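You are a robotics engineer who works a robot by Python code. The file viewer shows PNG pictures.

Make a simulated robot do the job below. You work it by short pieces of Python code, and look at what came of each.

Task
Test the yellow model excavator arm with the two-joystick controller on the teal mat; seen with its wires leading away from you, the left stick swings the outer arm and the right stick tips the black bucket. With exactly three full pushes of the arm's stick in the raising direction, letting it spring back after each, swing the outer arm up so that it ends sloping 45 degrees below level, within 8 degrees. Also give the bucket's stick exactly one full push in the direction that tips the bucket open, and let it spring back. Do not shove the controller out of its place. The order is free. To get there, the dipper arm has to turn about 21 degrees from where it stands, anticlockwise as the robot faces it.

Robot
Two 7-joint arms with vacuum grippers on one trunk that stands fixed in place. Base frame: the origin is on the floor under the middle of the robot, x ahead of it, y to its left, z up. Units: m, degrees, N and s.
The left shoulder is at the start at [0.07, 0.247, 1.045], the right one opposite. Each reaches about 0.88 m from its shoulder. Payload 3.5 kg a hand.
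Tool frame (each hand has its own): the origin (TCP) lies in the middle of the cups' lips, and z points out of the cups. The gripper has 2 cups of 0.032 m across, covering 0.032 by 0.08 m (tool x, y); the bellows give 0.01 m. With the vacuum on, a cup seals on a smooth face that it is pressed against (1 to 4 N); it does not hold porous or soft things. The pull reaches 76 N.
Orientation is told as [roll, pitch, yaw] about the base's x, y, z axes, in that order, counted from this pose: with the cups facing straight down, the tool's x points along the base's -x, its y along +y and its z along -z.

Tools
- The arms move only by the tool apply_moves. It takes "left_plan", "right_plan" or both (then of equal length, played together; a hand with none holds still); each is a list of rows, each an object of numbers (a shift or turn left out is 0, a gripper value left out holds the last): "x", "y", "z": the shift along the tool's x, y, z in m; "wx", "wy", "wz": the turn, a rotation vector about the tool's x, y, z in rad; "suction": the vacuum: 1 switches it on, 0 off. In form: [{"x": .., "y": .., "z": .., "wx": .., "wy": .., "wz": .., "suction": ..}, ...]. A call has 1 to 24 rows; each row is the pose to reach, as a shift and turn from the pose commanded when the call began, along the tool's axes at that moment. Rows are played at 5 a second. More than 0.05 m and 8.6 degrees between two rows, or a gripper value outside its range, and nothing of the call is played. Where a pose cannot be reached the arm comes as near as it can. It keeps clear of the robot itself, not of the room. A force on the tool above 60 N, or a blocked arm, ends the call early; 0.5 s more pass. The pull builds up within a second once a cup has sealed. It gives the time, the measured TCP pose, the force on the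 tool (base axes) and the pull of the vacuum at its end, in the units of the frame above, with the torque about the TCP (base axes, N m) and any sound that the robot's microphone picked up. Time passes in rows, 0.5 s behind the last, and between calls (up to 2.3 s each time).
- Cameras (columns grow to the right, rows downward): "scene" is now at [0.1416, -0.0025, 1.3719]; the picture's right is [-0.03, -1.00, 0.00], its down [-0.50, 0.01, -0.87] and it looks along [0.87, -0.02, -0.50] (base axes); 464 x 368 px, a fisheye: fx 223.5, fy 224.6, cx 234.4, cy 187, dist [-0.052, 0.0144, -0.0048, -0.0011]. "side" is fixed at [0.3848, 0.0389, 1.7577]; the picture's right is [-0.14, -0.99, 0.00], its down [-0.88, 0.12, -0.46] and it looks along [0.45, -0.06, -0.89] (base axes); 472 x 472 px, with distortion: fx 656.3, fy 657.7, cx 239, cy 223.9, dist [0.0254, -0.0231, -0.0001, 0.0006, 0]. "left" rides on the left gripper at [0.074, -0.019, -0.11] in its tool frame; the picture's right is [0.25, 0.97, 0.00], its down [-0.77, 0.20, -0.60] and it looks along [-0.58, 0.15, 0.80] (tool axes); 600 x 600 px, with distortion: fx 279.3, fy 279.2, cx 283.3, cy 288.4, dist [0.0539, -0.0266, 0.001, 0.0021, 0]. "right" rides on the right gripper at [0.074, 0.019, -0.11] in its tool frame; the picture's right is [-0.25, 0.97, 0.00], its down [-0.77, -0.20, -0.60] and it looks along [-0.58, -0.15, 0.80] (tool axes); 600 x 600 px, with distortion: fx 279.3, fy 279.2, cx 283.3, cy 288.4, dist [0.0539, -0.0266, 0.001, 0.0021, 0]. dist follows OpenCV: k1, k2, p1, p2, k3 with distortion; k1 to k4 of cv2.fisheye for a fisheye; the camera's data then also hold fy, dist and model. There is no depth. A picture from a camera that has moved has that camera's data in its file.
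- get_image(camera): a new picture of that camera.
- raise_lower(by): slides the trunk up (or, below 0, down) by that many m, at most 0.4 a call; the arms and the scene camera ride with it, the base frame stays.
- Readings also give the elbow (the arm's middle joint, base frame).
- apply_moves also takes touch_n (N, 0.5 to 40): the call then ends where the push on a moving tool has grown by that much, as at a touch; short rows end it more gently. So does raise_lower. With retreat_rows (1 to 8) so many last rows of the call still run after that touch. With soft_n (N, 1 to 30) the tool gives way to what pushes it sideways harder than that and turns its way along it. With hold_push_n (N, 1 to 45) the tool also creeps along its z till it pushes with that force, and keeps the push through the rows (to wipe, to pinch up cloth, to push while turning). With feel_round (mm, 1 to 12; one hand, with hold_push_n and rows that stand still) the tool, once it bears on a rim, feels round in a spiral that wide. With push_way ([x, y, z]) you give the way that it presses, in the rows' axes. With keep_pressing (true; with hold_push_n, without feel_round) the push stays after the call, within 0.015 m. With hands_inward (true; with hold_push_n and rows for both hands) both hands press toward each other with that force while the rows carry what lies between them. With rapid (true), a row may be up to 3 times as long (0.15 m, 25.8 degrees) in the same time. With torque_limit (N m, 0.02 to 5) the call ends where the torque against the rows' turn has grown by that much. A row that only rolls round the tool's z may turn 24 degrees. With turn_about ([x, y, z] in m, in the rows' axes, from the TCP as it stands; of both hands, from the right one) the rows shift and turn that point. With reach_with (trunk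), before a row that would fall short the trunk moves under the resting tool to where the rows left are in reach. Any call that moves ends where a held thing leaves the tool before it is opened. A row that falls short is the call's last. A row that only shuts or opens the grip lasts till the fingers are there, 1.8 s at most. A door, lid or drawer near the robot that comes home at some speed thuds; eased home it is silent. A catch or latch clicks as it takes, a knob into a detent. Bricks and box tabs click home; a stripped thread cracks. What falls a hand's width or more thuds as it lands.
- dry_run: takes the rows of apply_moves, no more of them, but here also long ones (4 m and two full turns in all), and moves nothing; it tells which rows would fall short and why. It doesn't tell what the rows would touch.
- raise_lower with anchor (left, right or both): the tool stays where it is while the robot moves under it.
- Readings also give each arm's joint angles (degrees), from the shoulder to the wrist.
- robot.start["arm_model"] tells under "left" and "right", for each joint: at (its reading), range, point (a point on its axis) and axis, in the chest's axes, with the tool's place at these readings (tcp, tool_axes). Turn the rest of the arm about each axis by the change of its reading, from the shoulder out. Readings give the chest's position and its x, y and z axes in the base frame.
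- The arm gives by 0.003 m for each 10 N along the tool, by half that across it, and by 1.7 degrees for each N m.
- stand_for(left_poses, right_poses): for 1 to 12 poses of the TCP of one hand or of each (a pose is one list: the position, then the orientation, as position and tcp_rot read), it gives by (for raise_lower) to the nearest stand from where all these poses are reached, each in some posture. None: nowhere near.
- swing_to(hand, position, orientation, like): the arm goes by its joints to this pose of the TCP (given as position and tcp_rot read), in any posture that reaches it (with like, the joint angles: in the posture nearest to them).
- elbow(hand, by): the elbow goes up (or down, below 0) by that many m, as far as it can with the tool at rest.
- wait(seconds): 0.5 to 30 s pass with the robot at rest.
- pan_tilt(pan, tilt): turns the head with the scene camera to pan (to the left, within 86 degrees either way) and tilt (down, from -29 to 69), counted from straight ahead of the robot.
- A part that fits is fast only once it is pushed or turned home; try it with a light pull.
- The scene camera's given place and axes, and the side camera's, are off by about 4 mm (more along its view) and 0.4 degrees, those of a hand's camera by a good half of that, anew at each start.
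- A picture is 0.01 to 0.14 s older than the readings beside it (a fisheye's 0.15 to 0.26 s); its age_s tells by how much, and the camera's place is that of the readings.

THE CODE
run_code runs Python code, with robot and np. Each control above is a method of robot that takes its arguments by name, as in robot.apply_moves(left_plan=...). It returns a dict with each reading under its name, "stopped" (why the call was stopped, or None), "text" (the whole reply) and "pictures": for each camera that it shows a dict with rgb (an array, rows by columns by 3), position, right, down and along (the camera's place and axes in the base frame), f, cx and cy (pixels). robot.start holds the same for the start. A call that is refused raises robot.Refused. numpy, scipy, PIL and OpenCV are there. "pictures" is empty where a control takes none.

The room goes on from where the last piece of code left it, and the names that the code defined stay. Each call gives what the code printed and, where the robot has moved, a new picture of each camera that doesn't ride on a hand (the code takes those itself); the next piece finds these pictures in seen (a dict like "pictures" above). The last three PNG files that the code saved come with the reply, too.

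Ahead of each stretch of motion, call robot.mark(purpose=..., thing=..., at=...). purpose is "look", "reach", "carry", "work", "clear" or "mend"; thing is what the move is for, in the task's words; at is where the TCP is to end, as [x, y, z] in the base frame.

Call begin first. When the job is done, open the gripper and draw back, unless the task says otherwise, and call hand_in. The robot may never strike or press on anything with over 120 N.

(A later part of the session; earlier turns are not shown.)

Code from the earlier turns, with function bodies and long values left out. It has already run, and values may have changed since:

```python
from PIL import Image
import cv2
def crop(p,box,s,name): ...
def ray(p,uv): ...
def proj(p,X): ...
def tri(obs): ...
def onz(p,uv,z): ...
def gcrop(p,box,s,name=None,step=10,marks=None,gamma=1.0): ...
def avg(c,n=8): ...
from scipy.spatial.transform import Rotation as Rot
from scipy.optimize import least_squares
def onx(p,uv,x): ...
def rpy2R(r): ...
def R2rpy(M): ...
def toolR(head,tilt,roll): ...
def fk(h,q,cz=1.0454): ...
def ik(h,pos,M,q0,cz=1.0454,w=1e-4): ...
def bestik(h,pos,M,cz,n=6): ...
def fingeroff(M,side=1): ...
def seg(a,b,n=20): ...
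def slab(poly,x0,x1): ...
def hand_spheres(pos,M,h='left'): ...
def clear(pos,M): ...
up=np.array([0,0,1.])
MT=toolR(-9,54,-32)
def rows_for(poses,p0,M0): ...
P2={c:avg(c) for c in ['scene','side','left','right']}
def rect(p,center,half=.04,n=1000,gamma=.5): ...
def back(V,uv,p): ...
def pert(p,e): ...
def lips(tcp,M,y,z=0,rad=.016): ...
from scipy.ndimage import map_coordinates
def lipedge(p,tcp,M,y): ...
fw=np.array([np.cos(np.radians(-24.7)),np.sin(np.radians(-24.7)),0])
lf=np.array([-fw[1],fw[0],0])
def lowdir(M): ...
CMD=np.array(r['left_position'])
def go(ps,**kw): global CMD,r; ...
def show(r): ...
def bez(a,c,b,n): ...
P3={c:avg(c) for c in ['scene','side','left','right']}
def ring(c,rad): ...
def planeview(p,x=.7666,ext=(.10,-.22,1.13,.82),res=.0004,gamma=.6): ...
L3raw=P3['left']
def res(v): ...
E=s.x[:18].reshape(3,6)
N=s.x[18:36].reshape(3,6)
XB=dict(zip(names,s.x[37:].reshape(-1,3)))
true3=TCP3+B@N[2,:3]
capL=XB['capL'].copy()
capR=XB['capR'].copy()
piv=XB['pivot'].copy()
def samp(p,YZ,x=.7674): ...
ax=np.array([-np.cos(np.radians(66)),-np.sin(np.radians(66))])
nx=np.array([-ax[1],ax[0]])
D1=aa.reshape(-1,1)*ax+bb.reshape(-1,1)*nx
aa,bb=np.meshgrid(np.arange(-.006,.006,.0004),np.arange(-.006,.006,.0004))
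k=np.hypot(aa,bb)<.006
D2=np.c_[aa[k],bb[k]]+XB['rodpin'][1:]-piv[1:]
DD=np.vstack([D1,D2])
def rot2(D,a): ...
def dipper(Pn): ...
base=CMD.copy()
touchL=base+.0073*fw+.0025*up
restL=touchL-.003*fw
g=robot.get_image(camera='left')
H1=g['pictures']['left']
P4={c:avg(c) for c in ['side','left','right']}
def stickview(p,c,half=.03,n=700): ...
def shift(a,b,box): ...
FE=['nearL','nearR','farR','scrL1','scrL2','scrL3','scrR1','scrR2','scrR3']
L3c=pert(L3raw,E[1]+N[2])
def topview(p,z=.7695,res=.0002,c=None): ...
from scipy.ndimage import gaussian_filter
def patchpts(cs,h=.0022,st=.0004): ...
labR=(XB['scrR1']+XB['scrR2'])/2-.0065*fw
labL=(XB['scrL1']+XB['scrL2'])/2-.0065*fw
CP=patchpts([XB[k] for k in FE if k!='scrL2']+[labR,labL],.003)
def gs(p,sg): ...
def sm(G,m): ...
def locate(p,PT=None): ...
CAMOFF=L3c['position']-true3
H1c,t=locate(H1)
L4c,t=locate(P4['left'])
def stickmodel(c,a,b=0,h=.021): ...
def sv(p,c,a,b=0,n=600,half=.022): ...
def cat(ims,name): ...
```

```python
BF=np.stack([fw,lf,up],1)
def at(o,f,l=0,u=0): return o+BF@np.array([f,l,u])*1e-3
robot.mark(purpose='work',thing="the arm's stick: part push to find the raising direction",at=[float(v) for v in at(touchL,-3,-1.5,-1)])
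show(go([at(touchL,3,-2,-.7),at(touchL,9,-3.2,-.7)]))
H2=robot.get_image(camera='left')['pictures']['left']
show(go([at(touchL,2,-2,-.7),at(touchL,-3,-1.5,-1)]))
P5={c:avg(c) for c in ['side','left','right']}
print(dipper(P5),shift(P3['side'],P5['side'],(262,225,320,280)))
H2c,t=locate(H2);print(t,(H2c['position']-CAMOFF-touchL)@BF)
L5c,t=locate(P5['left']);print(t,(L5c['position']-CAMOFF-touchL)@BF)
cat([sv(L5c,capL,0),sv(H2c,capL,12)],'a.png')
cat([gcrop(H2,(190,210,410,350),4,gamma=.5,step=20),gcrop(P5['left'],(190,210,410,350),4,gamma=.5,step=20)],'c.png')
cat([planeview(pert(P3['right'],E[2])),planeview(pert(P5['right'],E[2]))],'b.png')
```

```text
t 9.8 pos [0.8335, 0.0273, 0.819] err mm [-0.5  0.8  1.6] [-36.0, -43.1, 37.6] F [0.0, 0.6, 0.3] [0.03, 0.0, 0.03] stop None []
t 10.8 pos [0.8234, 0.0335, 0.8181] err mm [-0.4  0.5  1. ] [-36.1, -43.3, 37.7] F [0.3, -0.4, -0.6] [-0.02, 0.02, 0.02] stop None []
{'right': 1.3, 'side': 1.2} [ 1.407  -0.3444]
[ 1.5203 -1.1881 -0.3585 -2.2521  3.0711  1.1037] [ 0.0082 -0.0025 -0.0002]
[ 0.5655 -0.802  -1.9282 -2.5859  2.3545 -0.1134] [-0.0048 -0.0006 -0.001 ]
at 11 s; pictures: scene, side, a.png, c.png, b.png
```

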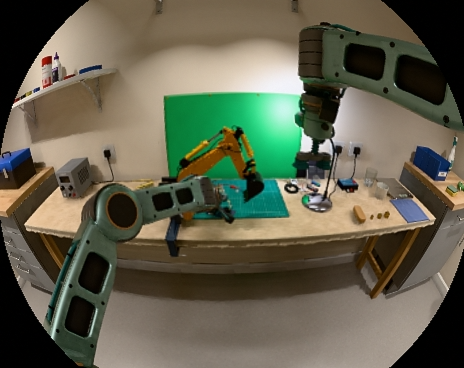

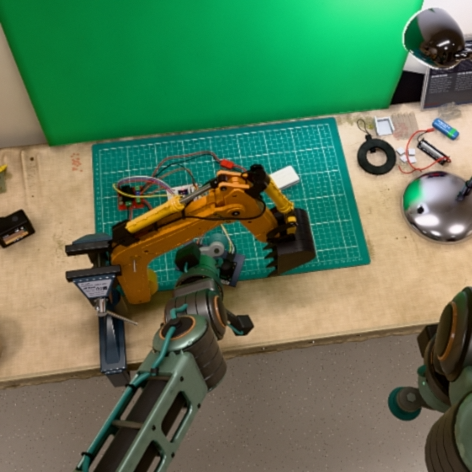

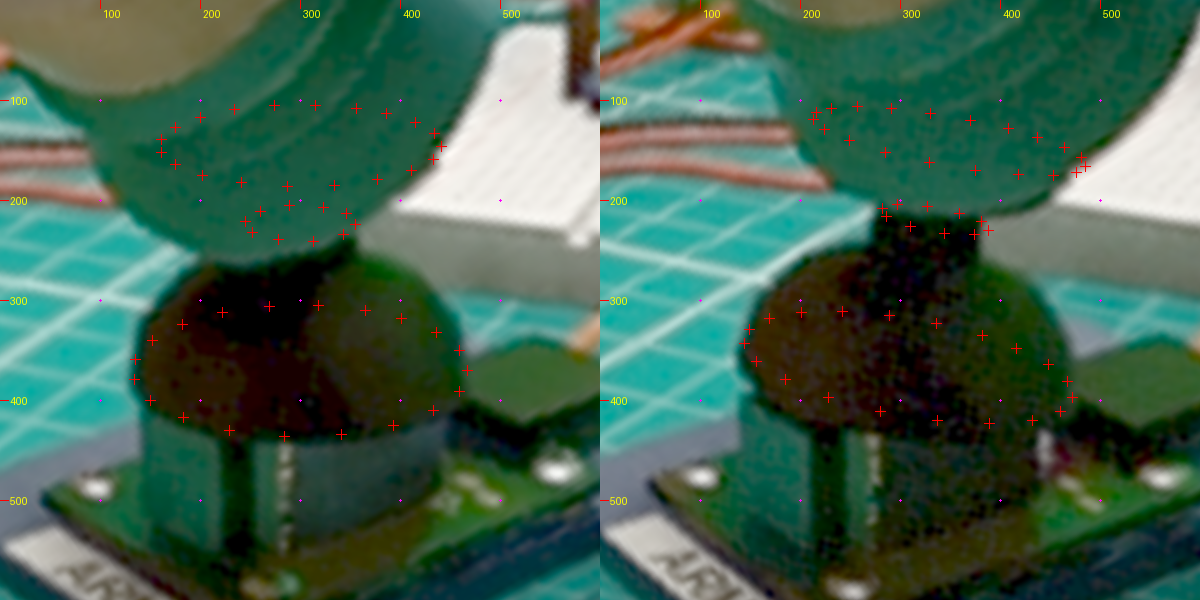

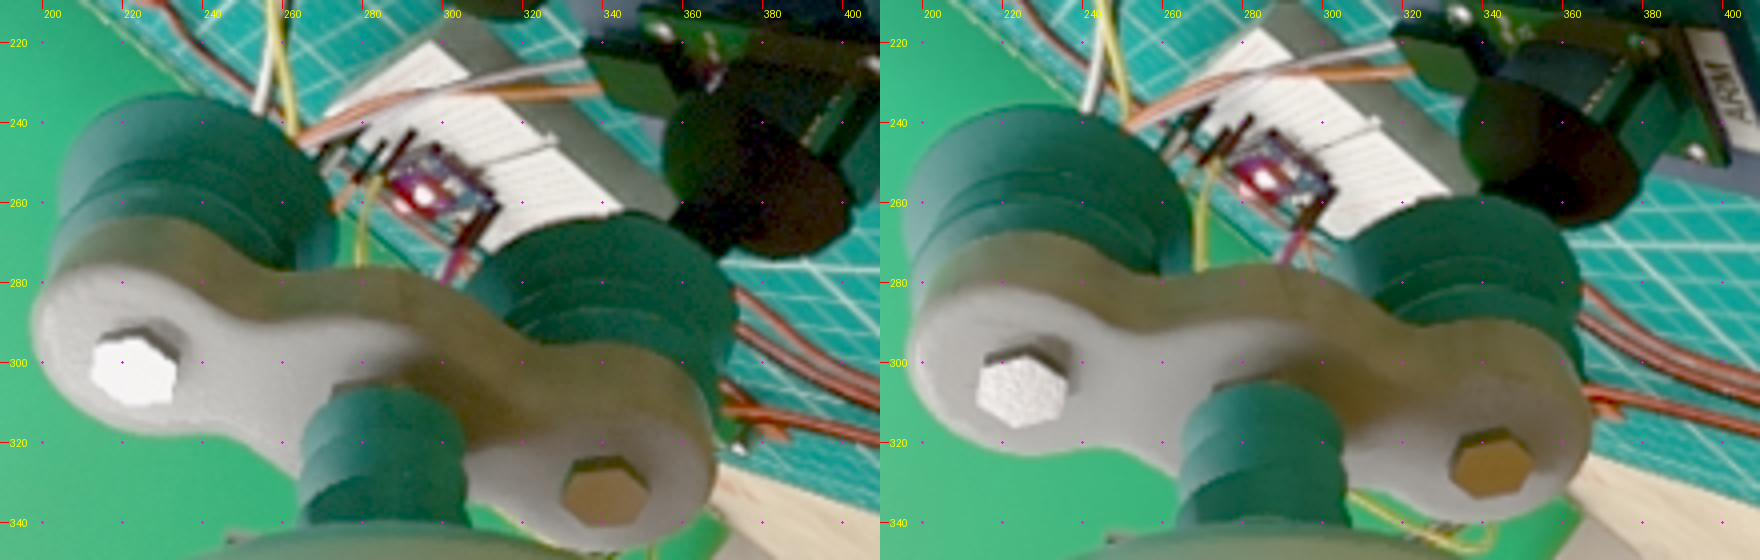

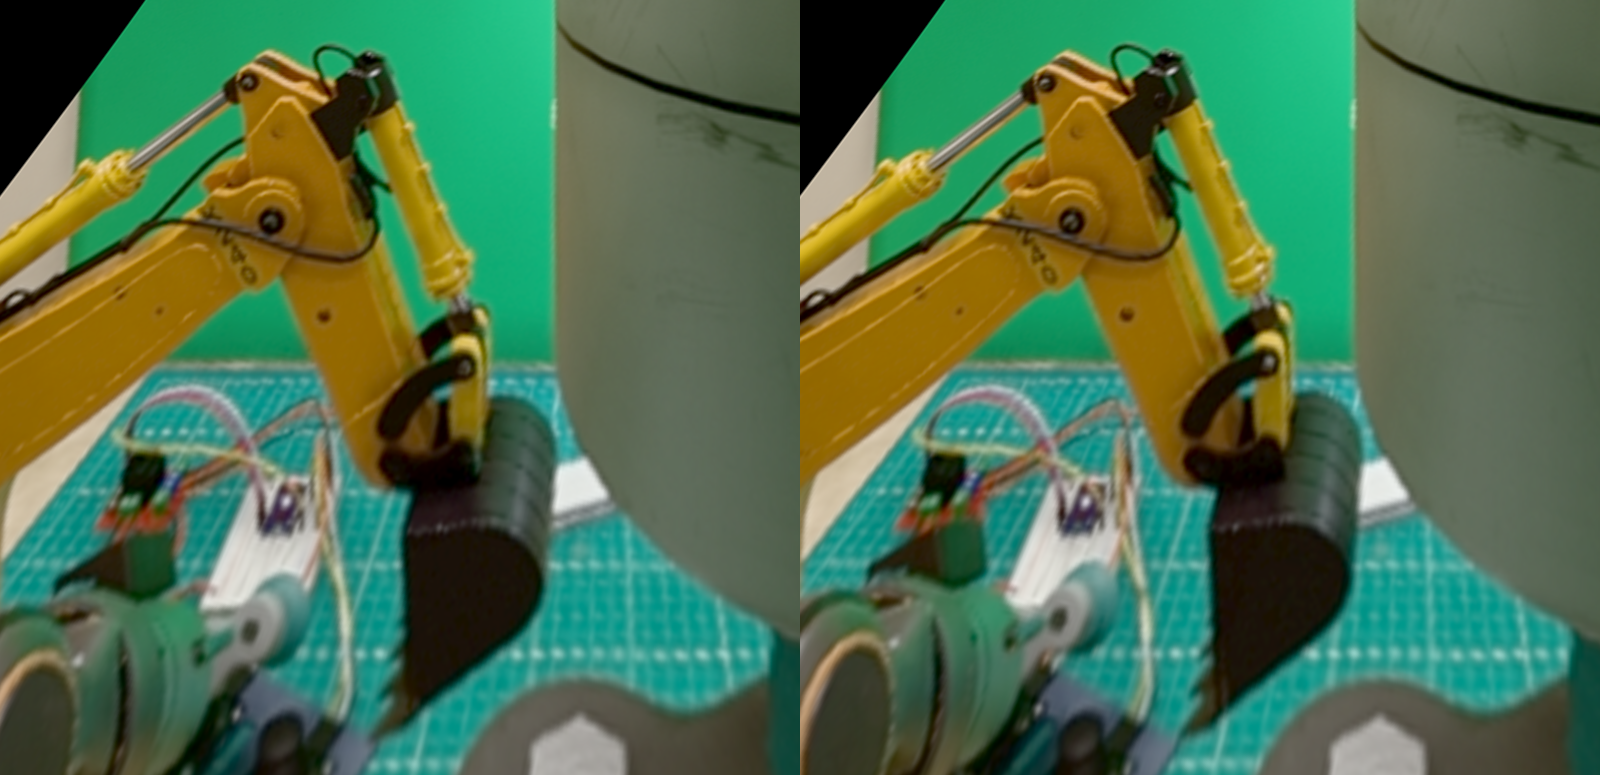

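```python
def sv2(p,c,a=None,b=0,n=900,half=.018,h=.021):
    q=dict(p);q['rgb']=np.clip(gaussian_filter(p['rgb'].astype(float),(.6,.6,0))*2.5,0,255)
    V=rect(q,c-.016*up,half,n,gamma=.55);return gcrop(V,(0,0,n,n),1,step=100,marks=None if a is None else proj(V,np.vstack([stickmodel(c,a,b,h),[XB[k] for k in FE]]))),V
i0,V0=sv2(L5c,capL,0);i1,V1=sv2(H2c,capL,0)
cat([i0,i1],'a.png')
print(shift(P5['left'],H2,(325,312,360,345)),shift(P5['left'],H2,(205,290,240,320)),shift(P3['left'],P5['left'],(325,312,360,345)),shift(P3['left'],P4['left'],(325,312,360,345)))
```

```text
[-2.0105  7.0483] [-2.0886 -4.9038] [ 0.2896 -1.5099] [ 0.3761 -0.7795]
at 11 s; pictures: a.png
```

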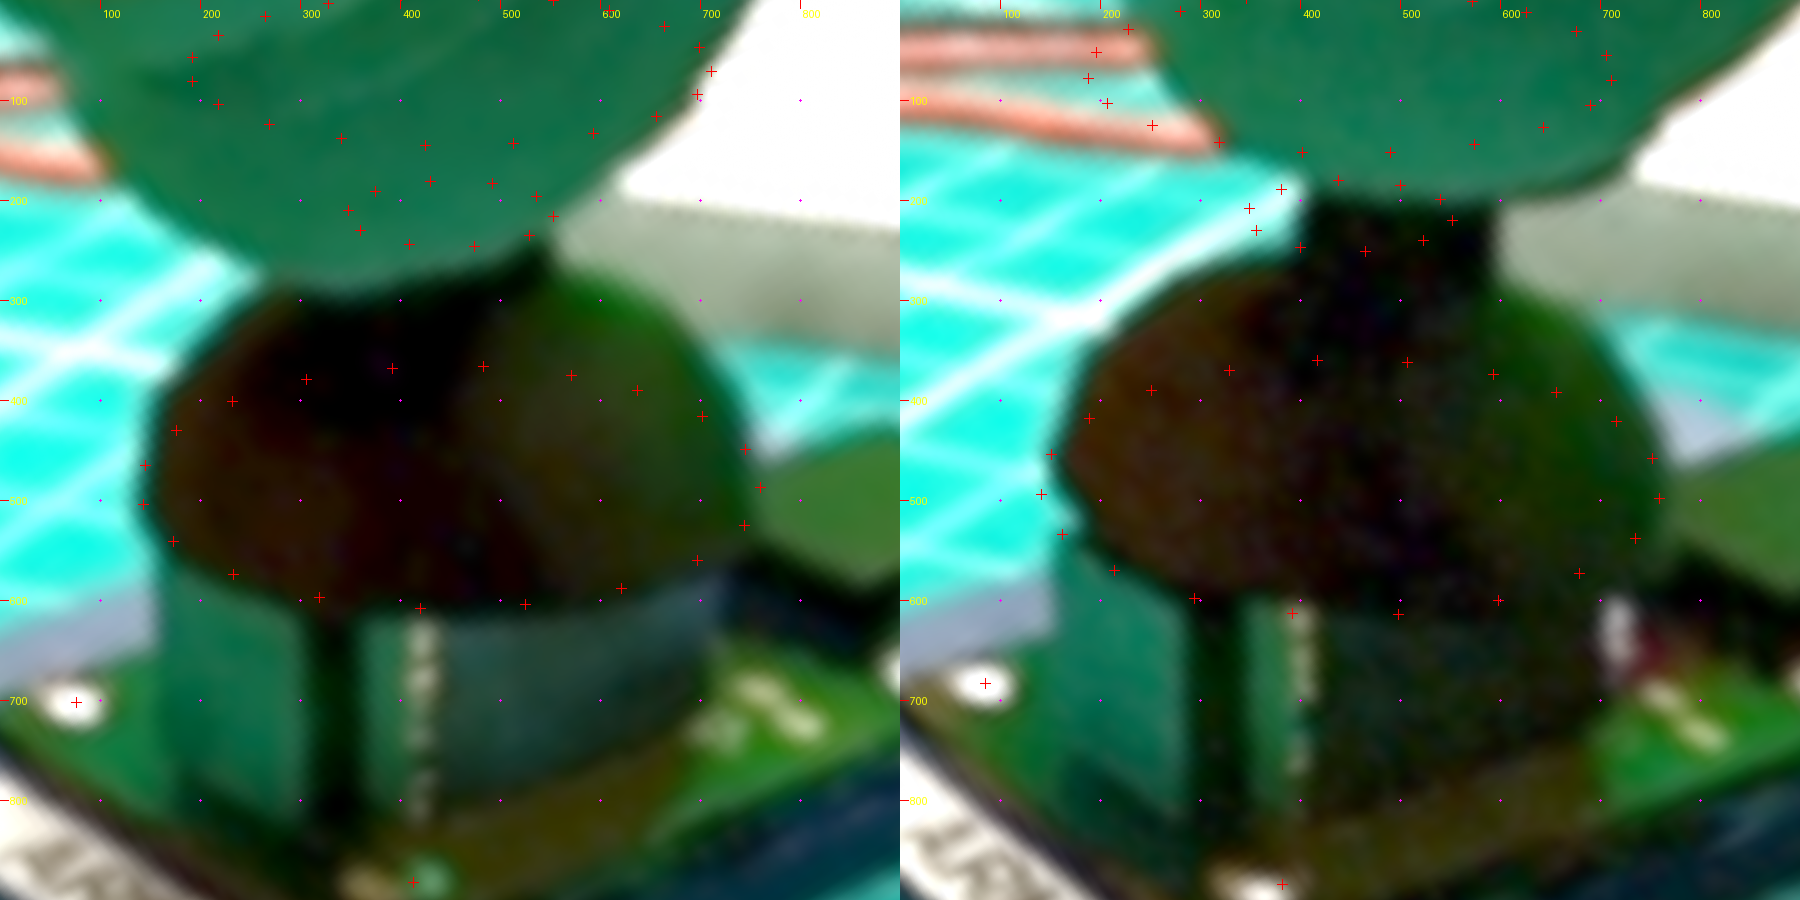

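```python
import time
def gm(p):
    g=cv2.GaussianBlur(np.log(p['rgb'].astype(np.float32)+10),(0,0),1.0)
    return np.sqrt(np.sqrt((cv2.Sobel(g,cv2.CV_32F,1,0)**2+cv2.Sobel(g,cv2.CV_32F,0,1)**2).sum(2)))
G3=gm(P3['left'])
def rock(p):
    G=gm(p);o=[]
    for (u,v) in ((342,327),(224,305)):
        m=cv2.matchTemplate(G[v-38:v+39,u-28:u+29],G3[v-14:v+15,u-14:u+15],cv2.TM_CCOEFF_NORMED)
        j,i=np.unravel_index(m.argmax(),m.shape);o.append((i-14,j-24,float(m.max())))
    return (o[0][1]-o[1][1])/1.5,(o[0][1]+o[1][1])/2/1.8,o
t0=time.time();print(rock(H2),rock(H1),time.time()-t0)
print(clear(at(touchL,27,-4,-2),MT),robot.dry_run(left_plan=rows_for([(at(touchL,f,-3.5,-2),MT) for f in (10,22,27)],CMD,MT))['text'])
```

```text
(np.float64(6.0), np.float64(0.8333333333333333), [(np.int64(-1), np.int64(6), 0.7950742840766907), (np.int64(-1), np.int64(-3), 0.8539146780967712)]) (np.float64(3.3333333333333335), np.float64(0.2777777777777778), [(np.int64(-1), np.int64(3), 0.9298166632652283), (np.int64(-1), np.int64(-2), 0.9201474189758301)]) 0.02668476104736328
{'boom': 0.027, 'boomface': 0.047, 'dipper': 0.045, 'bucket': 0.017, 'vice': 0.044, 'table': 0.029} every row is in reach
at 11 s; pictures: scene, side
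```

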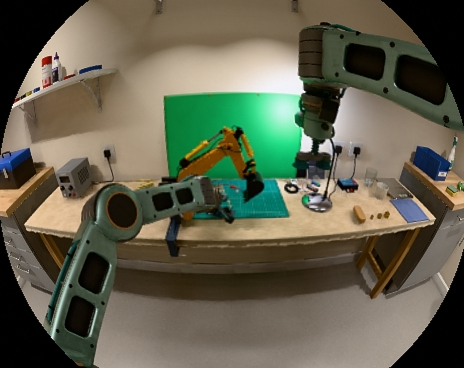

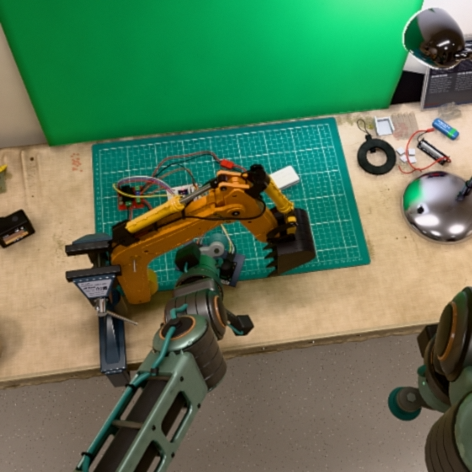

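```python
restL=at(touchL,-4,-1.5,-1.3)
robot.mark(purpose='work',thing="the arm's stick: first full push in the raising direction, and let it spring back",at=[float(v) for v in restL])
r1=go([at(touchL,12,-2.7,-1.7),at(touchL,22,-3.5,-2)])
H3=robot.get_image(camera='left')['pictures']['left']
try:
    rho,cz,_=rock(H3);x=21.2-.68*rho-.5*max(cz,0)
except Exception: x=0
extra=4 if x<10 else 2 if x<11.5 else 0
r2=go(([at(touchL,22+extra,-3.7,-2.2)] if extra else [])+[at(touchL,6,-2.2,-1.5),restL])
print(r1['clock'],r1['left_position'],r1['left_force'],r1['left_torque'],r1['stopped']);show(r2);print(rock(H3),x,extra)
P6={c:avg(c) for c in ['side','left','right']}
print(dipper(P6))
H3c,t=locate(H3);print(t,(H3c['position']-CAMOFF-touchL)@BF)
L6c,t=locate(P6['left']);print(t,(L6c['position']-CAMOFF-touchL)@BF)
cat([sv(L6c,capL,0,n=800,half=.028),sv(H3c,capL,24,n=800,half=.028)],'a.png')
cat([gcrop(H3,(170,20,480,360),3,gamma=.5,step=20),gcrop(P6['left'],(170,20,480,360),3,gamma=.5,step=20)],'c.png')
cat([planeview(pert(P3['right'],E[2])),planeview(pert(P6['right'],E[2]))],'b.png')
```

```text
11.7 [0.8441, 0.0215, 0.8181] [-1.7, -0.6, 0.6] [0.03, 0.02, 0.02] None
t 12.9 pos [0.824, 0.0346, 0.8186] err mm [1.1 1.1 1.8] [-36.0, -43.3, 37.8] F [-0.9, 0.7, -0.5] [0.0, 0.04, 0.03] stop None []
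(np.float64(2.0), np.float64(-2.5), [(np.int64(-2), np.int64(-3), 0.3422620892524719), (np.int64(-2), np.int64(-6), 0.6693058013916016)]) 19.84 0
{'right': 10.0, 'side': 10.2}
[ -0.4673  -4.8343  -0.62   -28.13    32.4965  -0.0917] [ 0.0214 -0.0065 -0.0023]
[ -0.0825  -4.5991  -0.3522 -21.6237  30.5992  -4.2705] [-0.0042 -0.005  -0.0008]
at 13 s; pictures: scene, side, a.png, c.png, b.png
```

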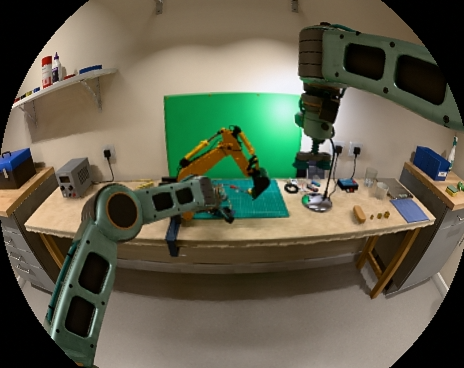

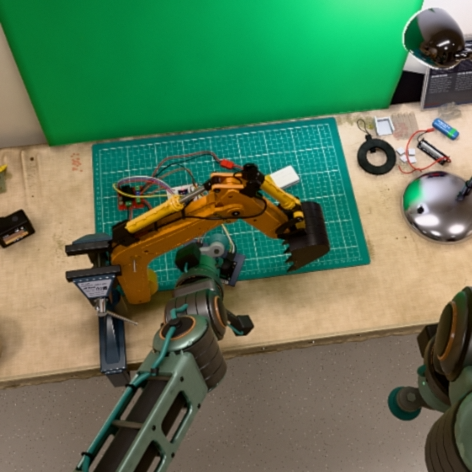

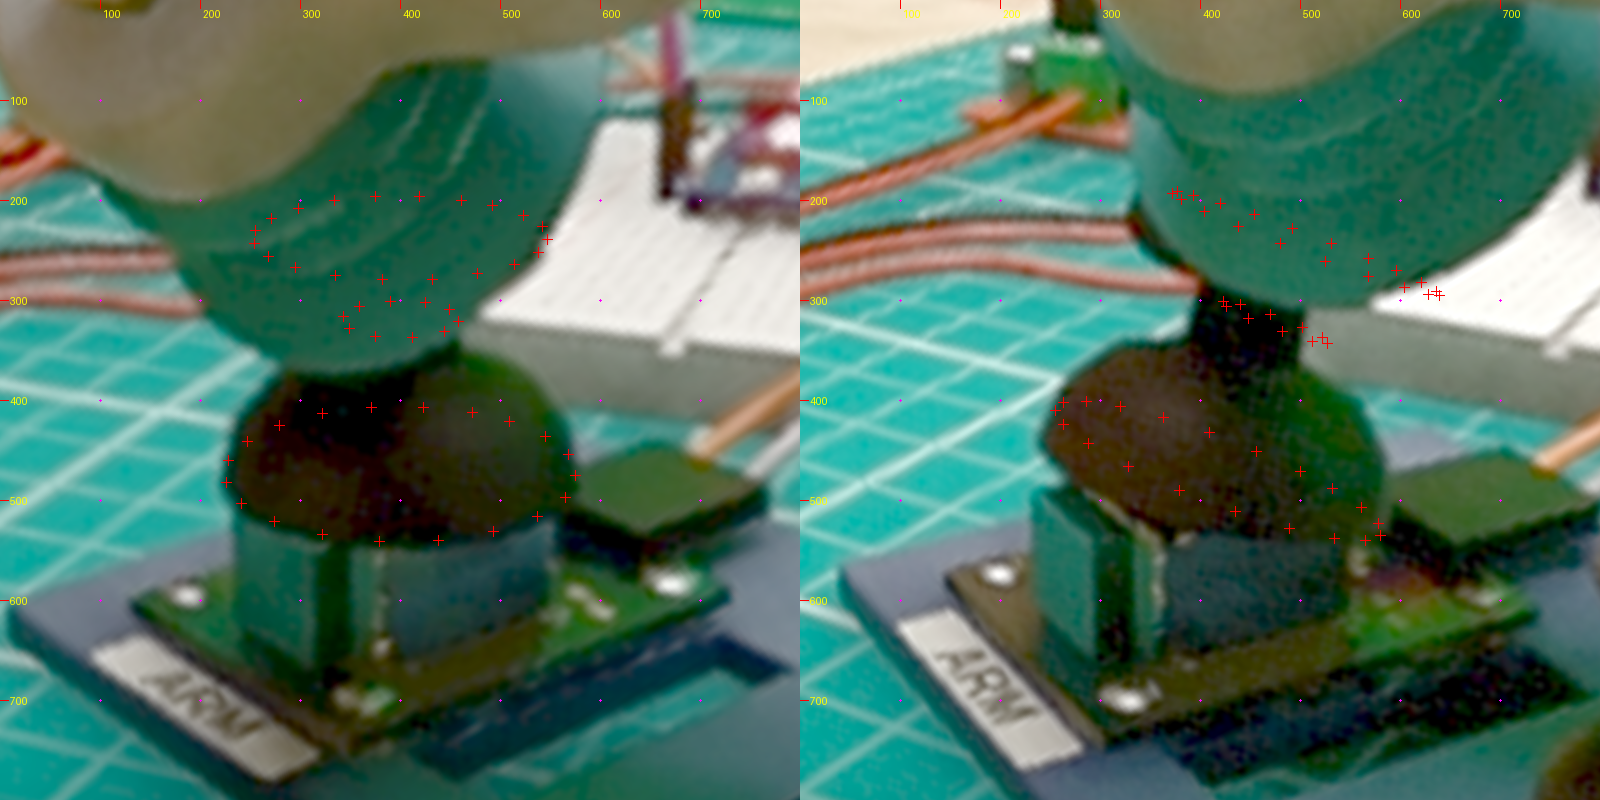

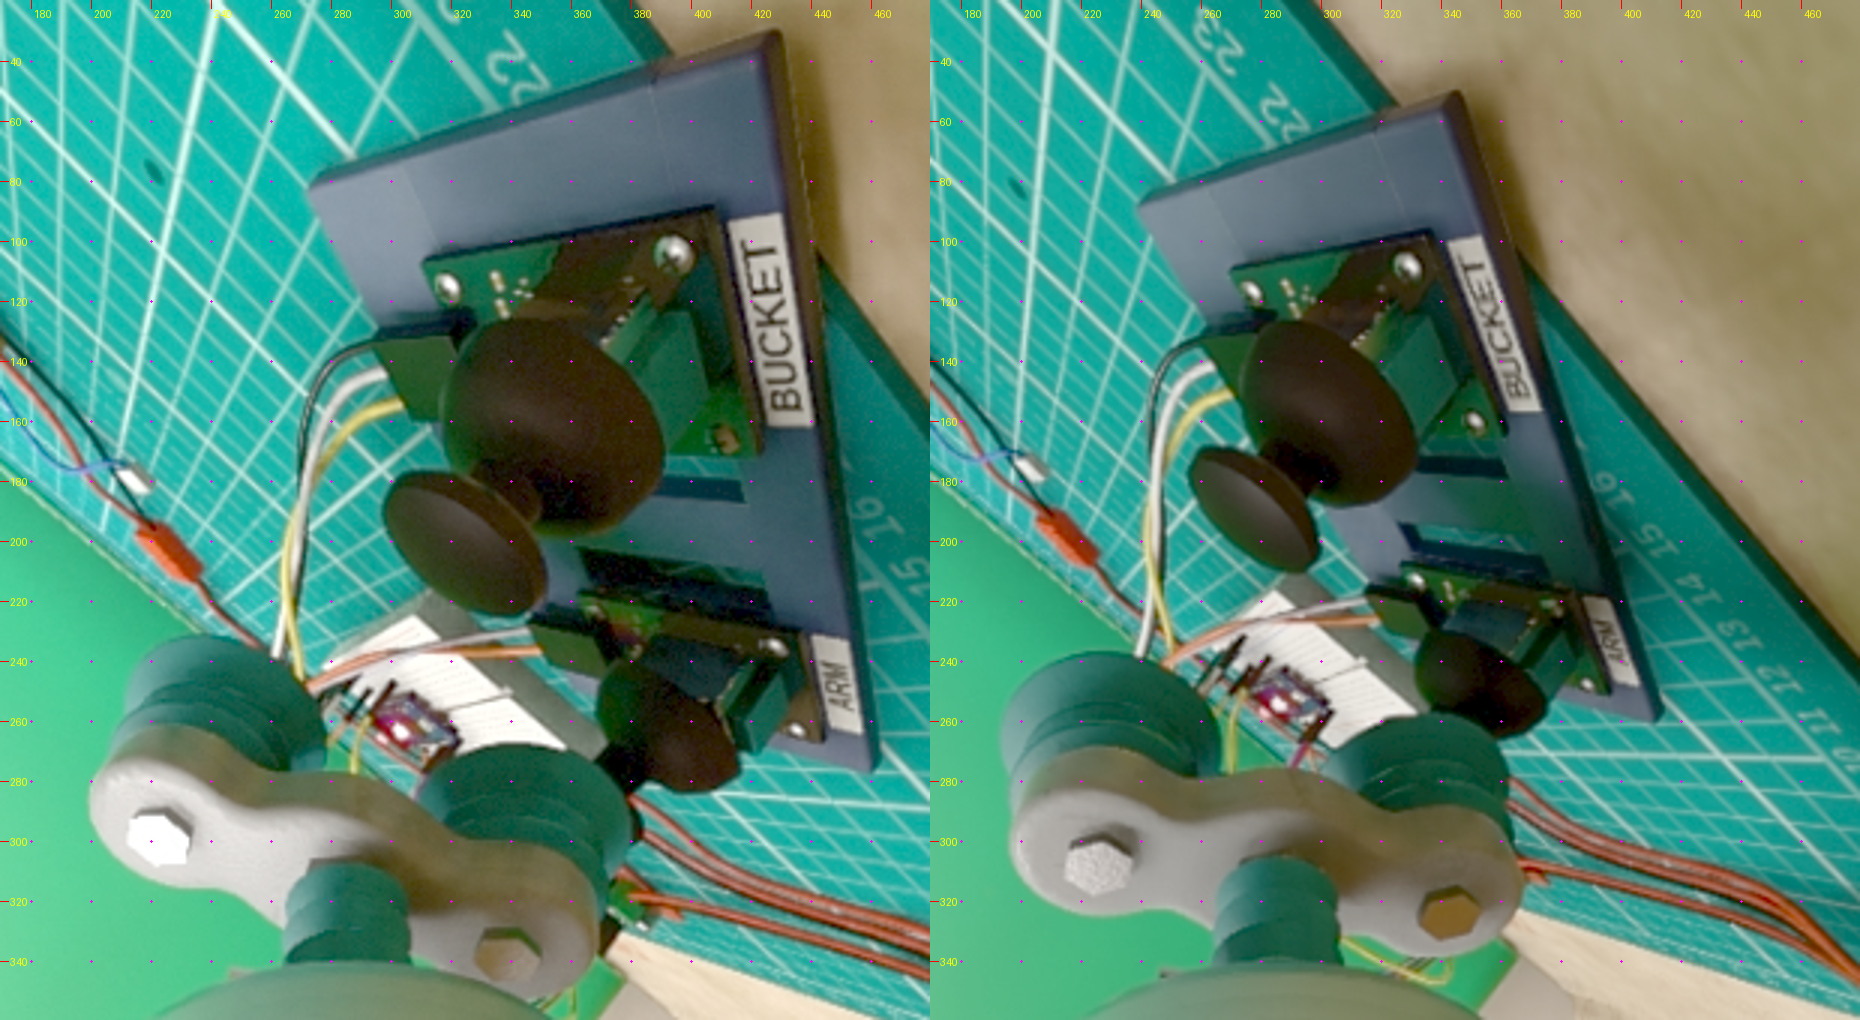

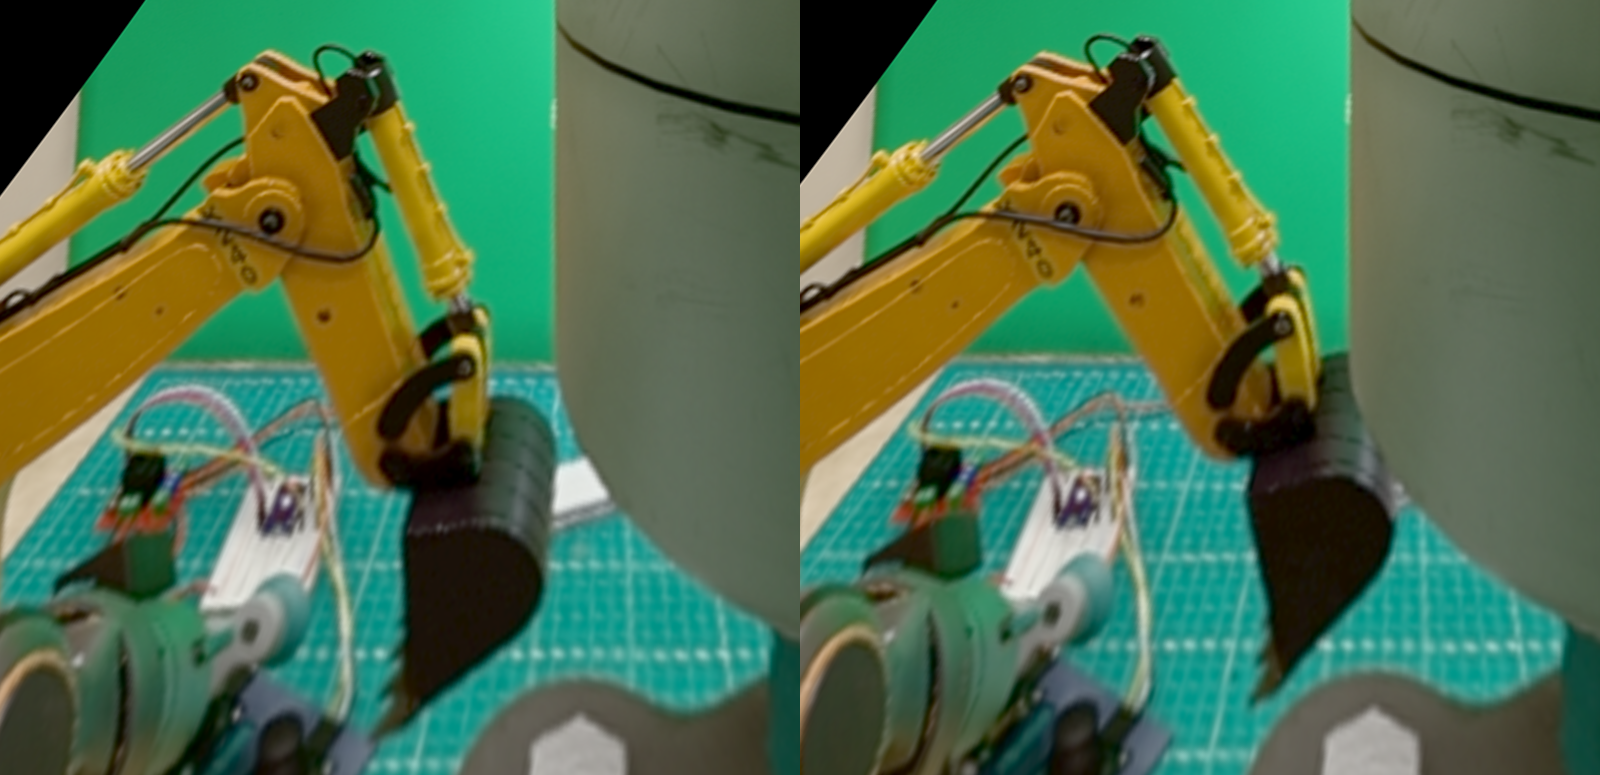

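```python
def fitcam(p,PT,yaw=True,t0=None,sgs=(4,2,.8)):
    q0=pert(p,E[1]);t=np.zeros(4) if t0 is None else np.array(t0,float)
    def mk(t):
        Rz=Rot.from_euler('z',t[3] if yaw else 0,degrees=True).as_matrix();q=dict(q0)
        q['position']=Rz@(q0['position']-capL)+capL+BF@t[:3]*1e-3
        for k in ('right','down','along'): q[k]=Rz@q0[k]
        return q
    for sg in sgs:
        G0=gs(L3c,sg);G=gs(p,sg);T=[sm(G0,proj(L3c,x)) for x in PT]
        def f(t):
            q=mk(t);return np.concatenate([sm(G,proj(q,x))-tt for x,tt in zip(PT,T)]+[t[3:]*.01])
        t=least_squares(f,t,loss='soft_l1',f_scale=.5,jac='3-point').x
    return mk(t),t
zm=.7637
MP=patchpts([np.array([x,y,zm]) for x,y in [(.789,-.028),(.789,-.04),(.81,-.05),(.788,.052),(.788,.065),(.79,.08),(.85,-.04),(.87,-.03)]],.006,.0006)
for nm,p in [('P5',P5['left']),('H2',H2),('H3',H3),('P6',P6['left'])]:
    qc,tc=fitcam(p,CP);qm,tm=fitcam(p,MP)
    print(nm,tc.round(2),tm.round(2),'controller moved (fw,lf,up,yaw)',(tm-tc).round(2),'tcp vs touch',((qm['position']-CAMOFF-touchL)@BF*1e3).round(1))
    if nm=='H3':H3c=qc
    if nm=='P6':L6c=qc
def big(p,c,n=900,half=.022,marks=None,gain=2):
    q=dict(p);q['rgb']=np.clip(gaussian_filter(p['rgb'].astype(float),(.5,.5,0))*gain,0,255)
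    V=rect(q,c-.012*up,half,n,gamma=.55);return gcrop(V,(0,0,n,n),1,step=50,marks=None if marks is None else proj(V,marks)),V
i0,V0=big(L6c,capR);i1,V1=big(H3c,capL);i0.save('a.png');i1.save('b.png')
```

```text
P5 [ 0.48 -0.16 -1.82  0.18] [ 0.21 -0.14 -1.47 -0.03] controller moved (fw,lf,up,yaw) [-0.27  0.01  0.36 -0.21] tcp vs touch [-5.5 -0.2 -0.5]
H2 [ 1.39 -0.11 -0.31  0.17] [ 1.11 -0.03  0.09 -0.22] controller moved (fw,lf,up,yaw) [-0.27  0.08  0.4  -0.39] tcp vs touch [ 7.1 -1.8  0.3]
H3 [-3.26 -1.69  0.1   2.19] [-0.4  -0.59  0.09  0.07] controller moved (fw,lf,up,yaw) [ 2.87  1.09 -0.01 -2.13] tcp vs touch [19.6 -2.6 -1.5]
P6 [-2.27 -0.81 -0.47  2.18] [ 0.53  0.36 -0.16 -0.12] controller moved (fw,lf,up,yaw) [ 2.8   1.18  0.31 -2.29] tcp vs touch [-5.7 -0.2 -0.6]
at 13 s; pictures: a.png, b.png
```

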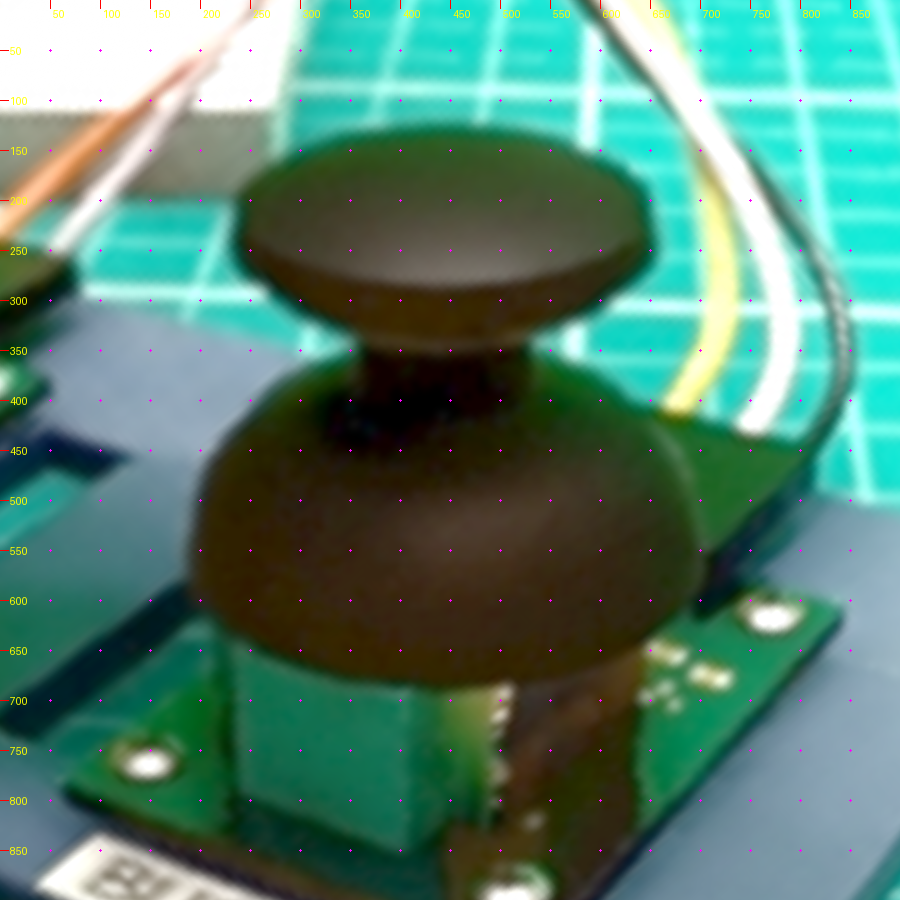

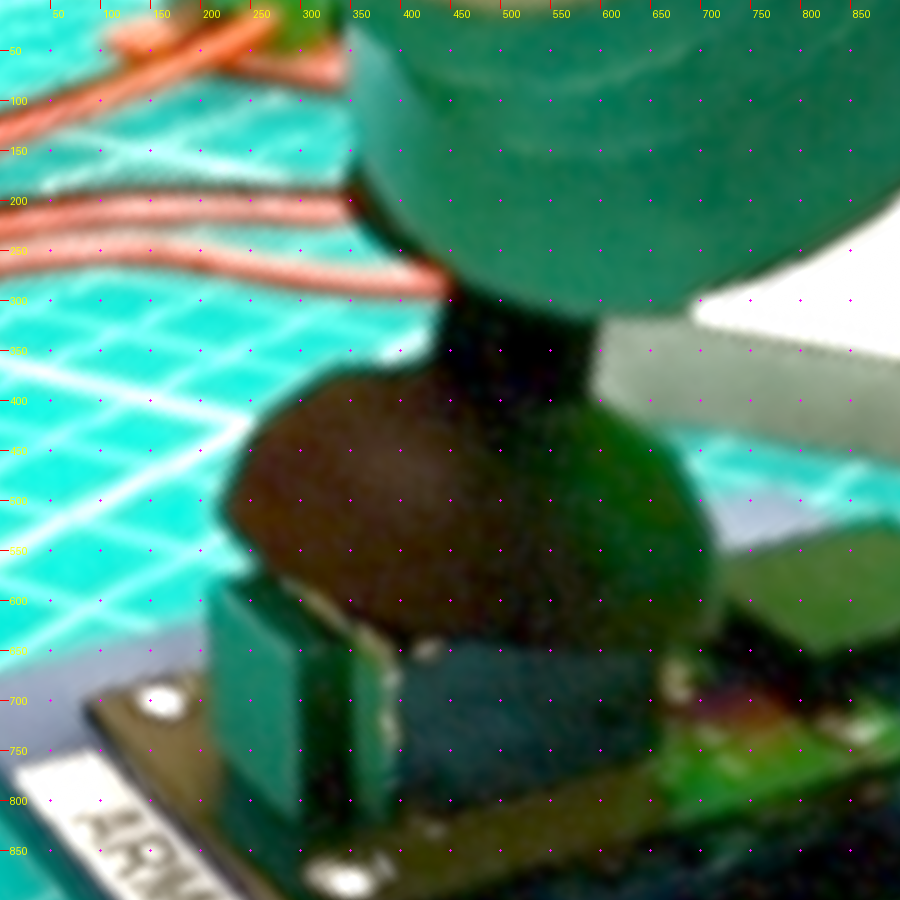

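```python
gcrop(H3,(185,220,395,360),6,'a.png',gamma=.55)
gcrop(H2,(185,220,395,360),6,'b.png',gamma=.55)
gcrop(P3['left'],(185,220,395,360),6,'c.png',gamma=.55)
```

```text
at 13 s; pictures: a.png, b.png, c.png
```

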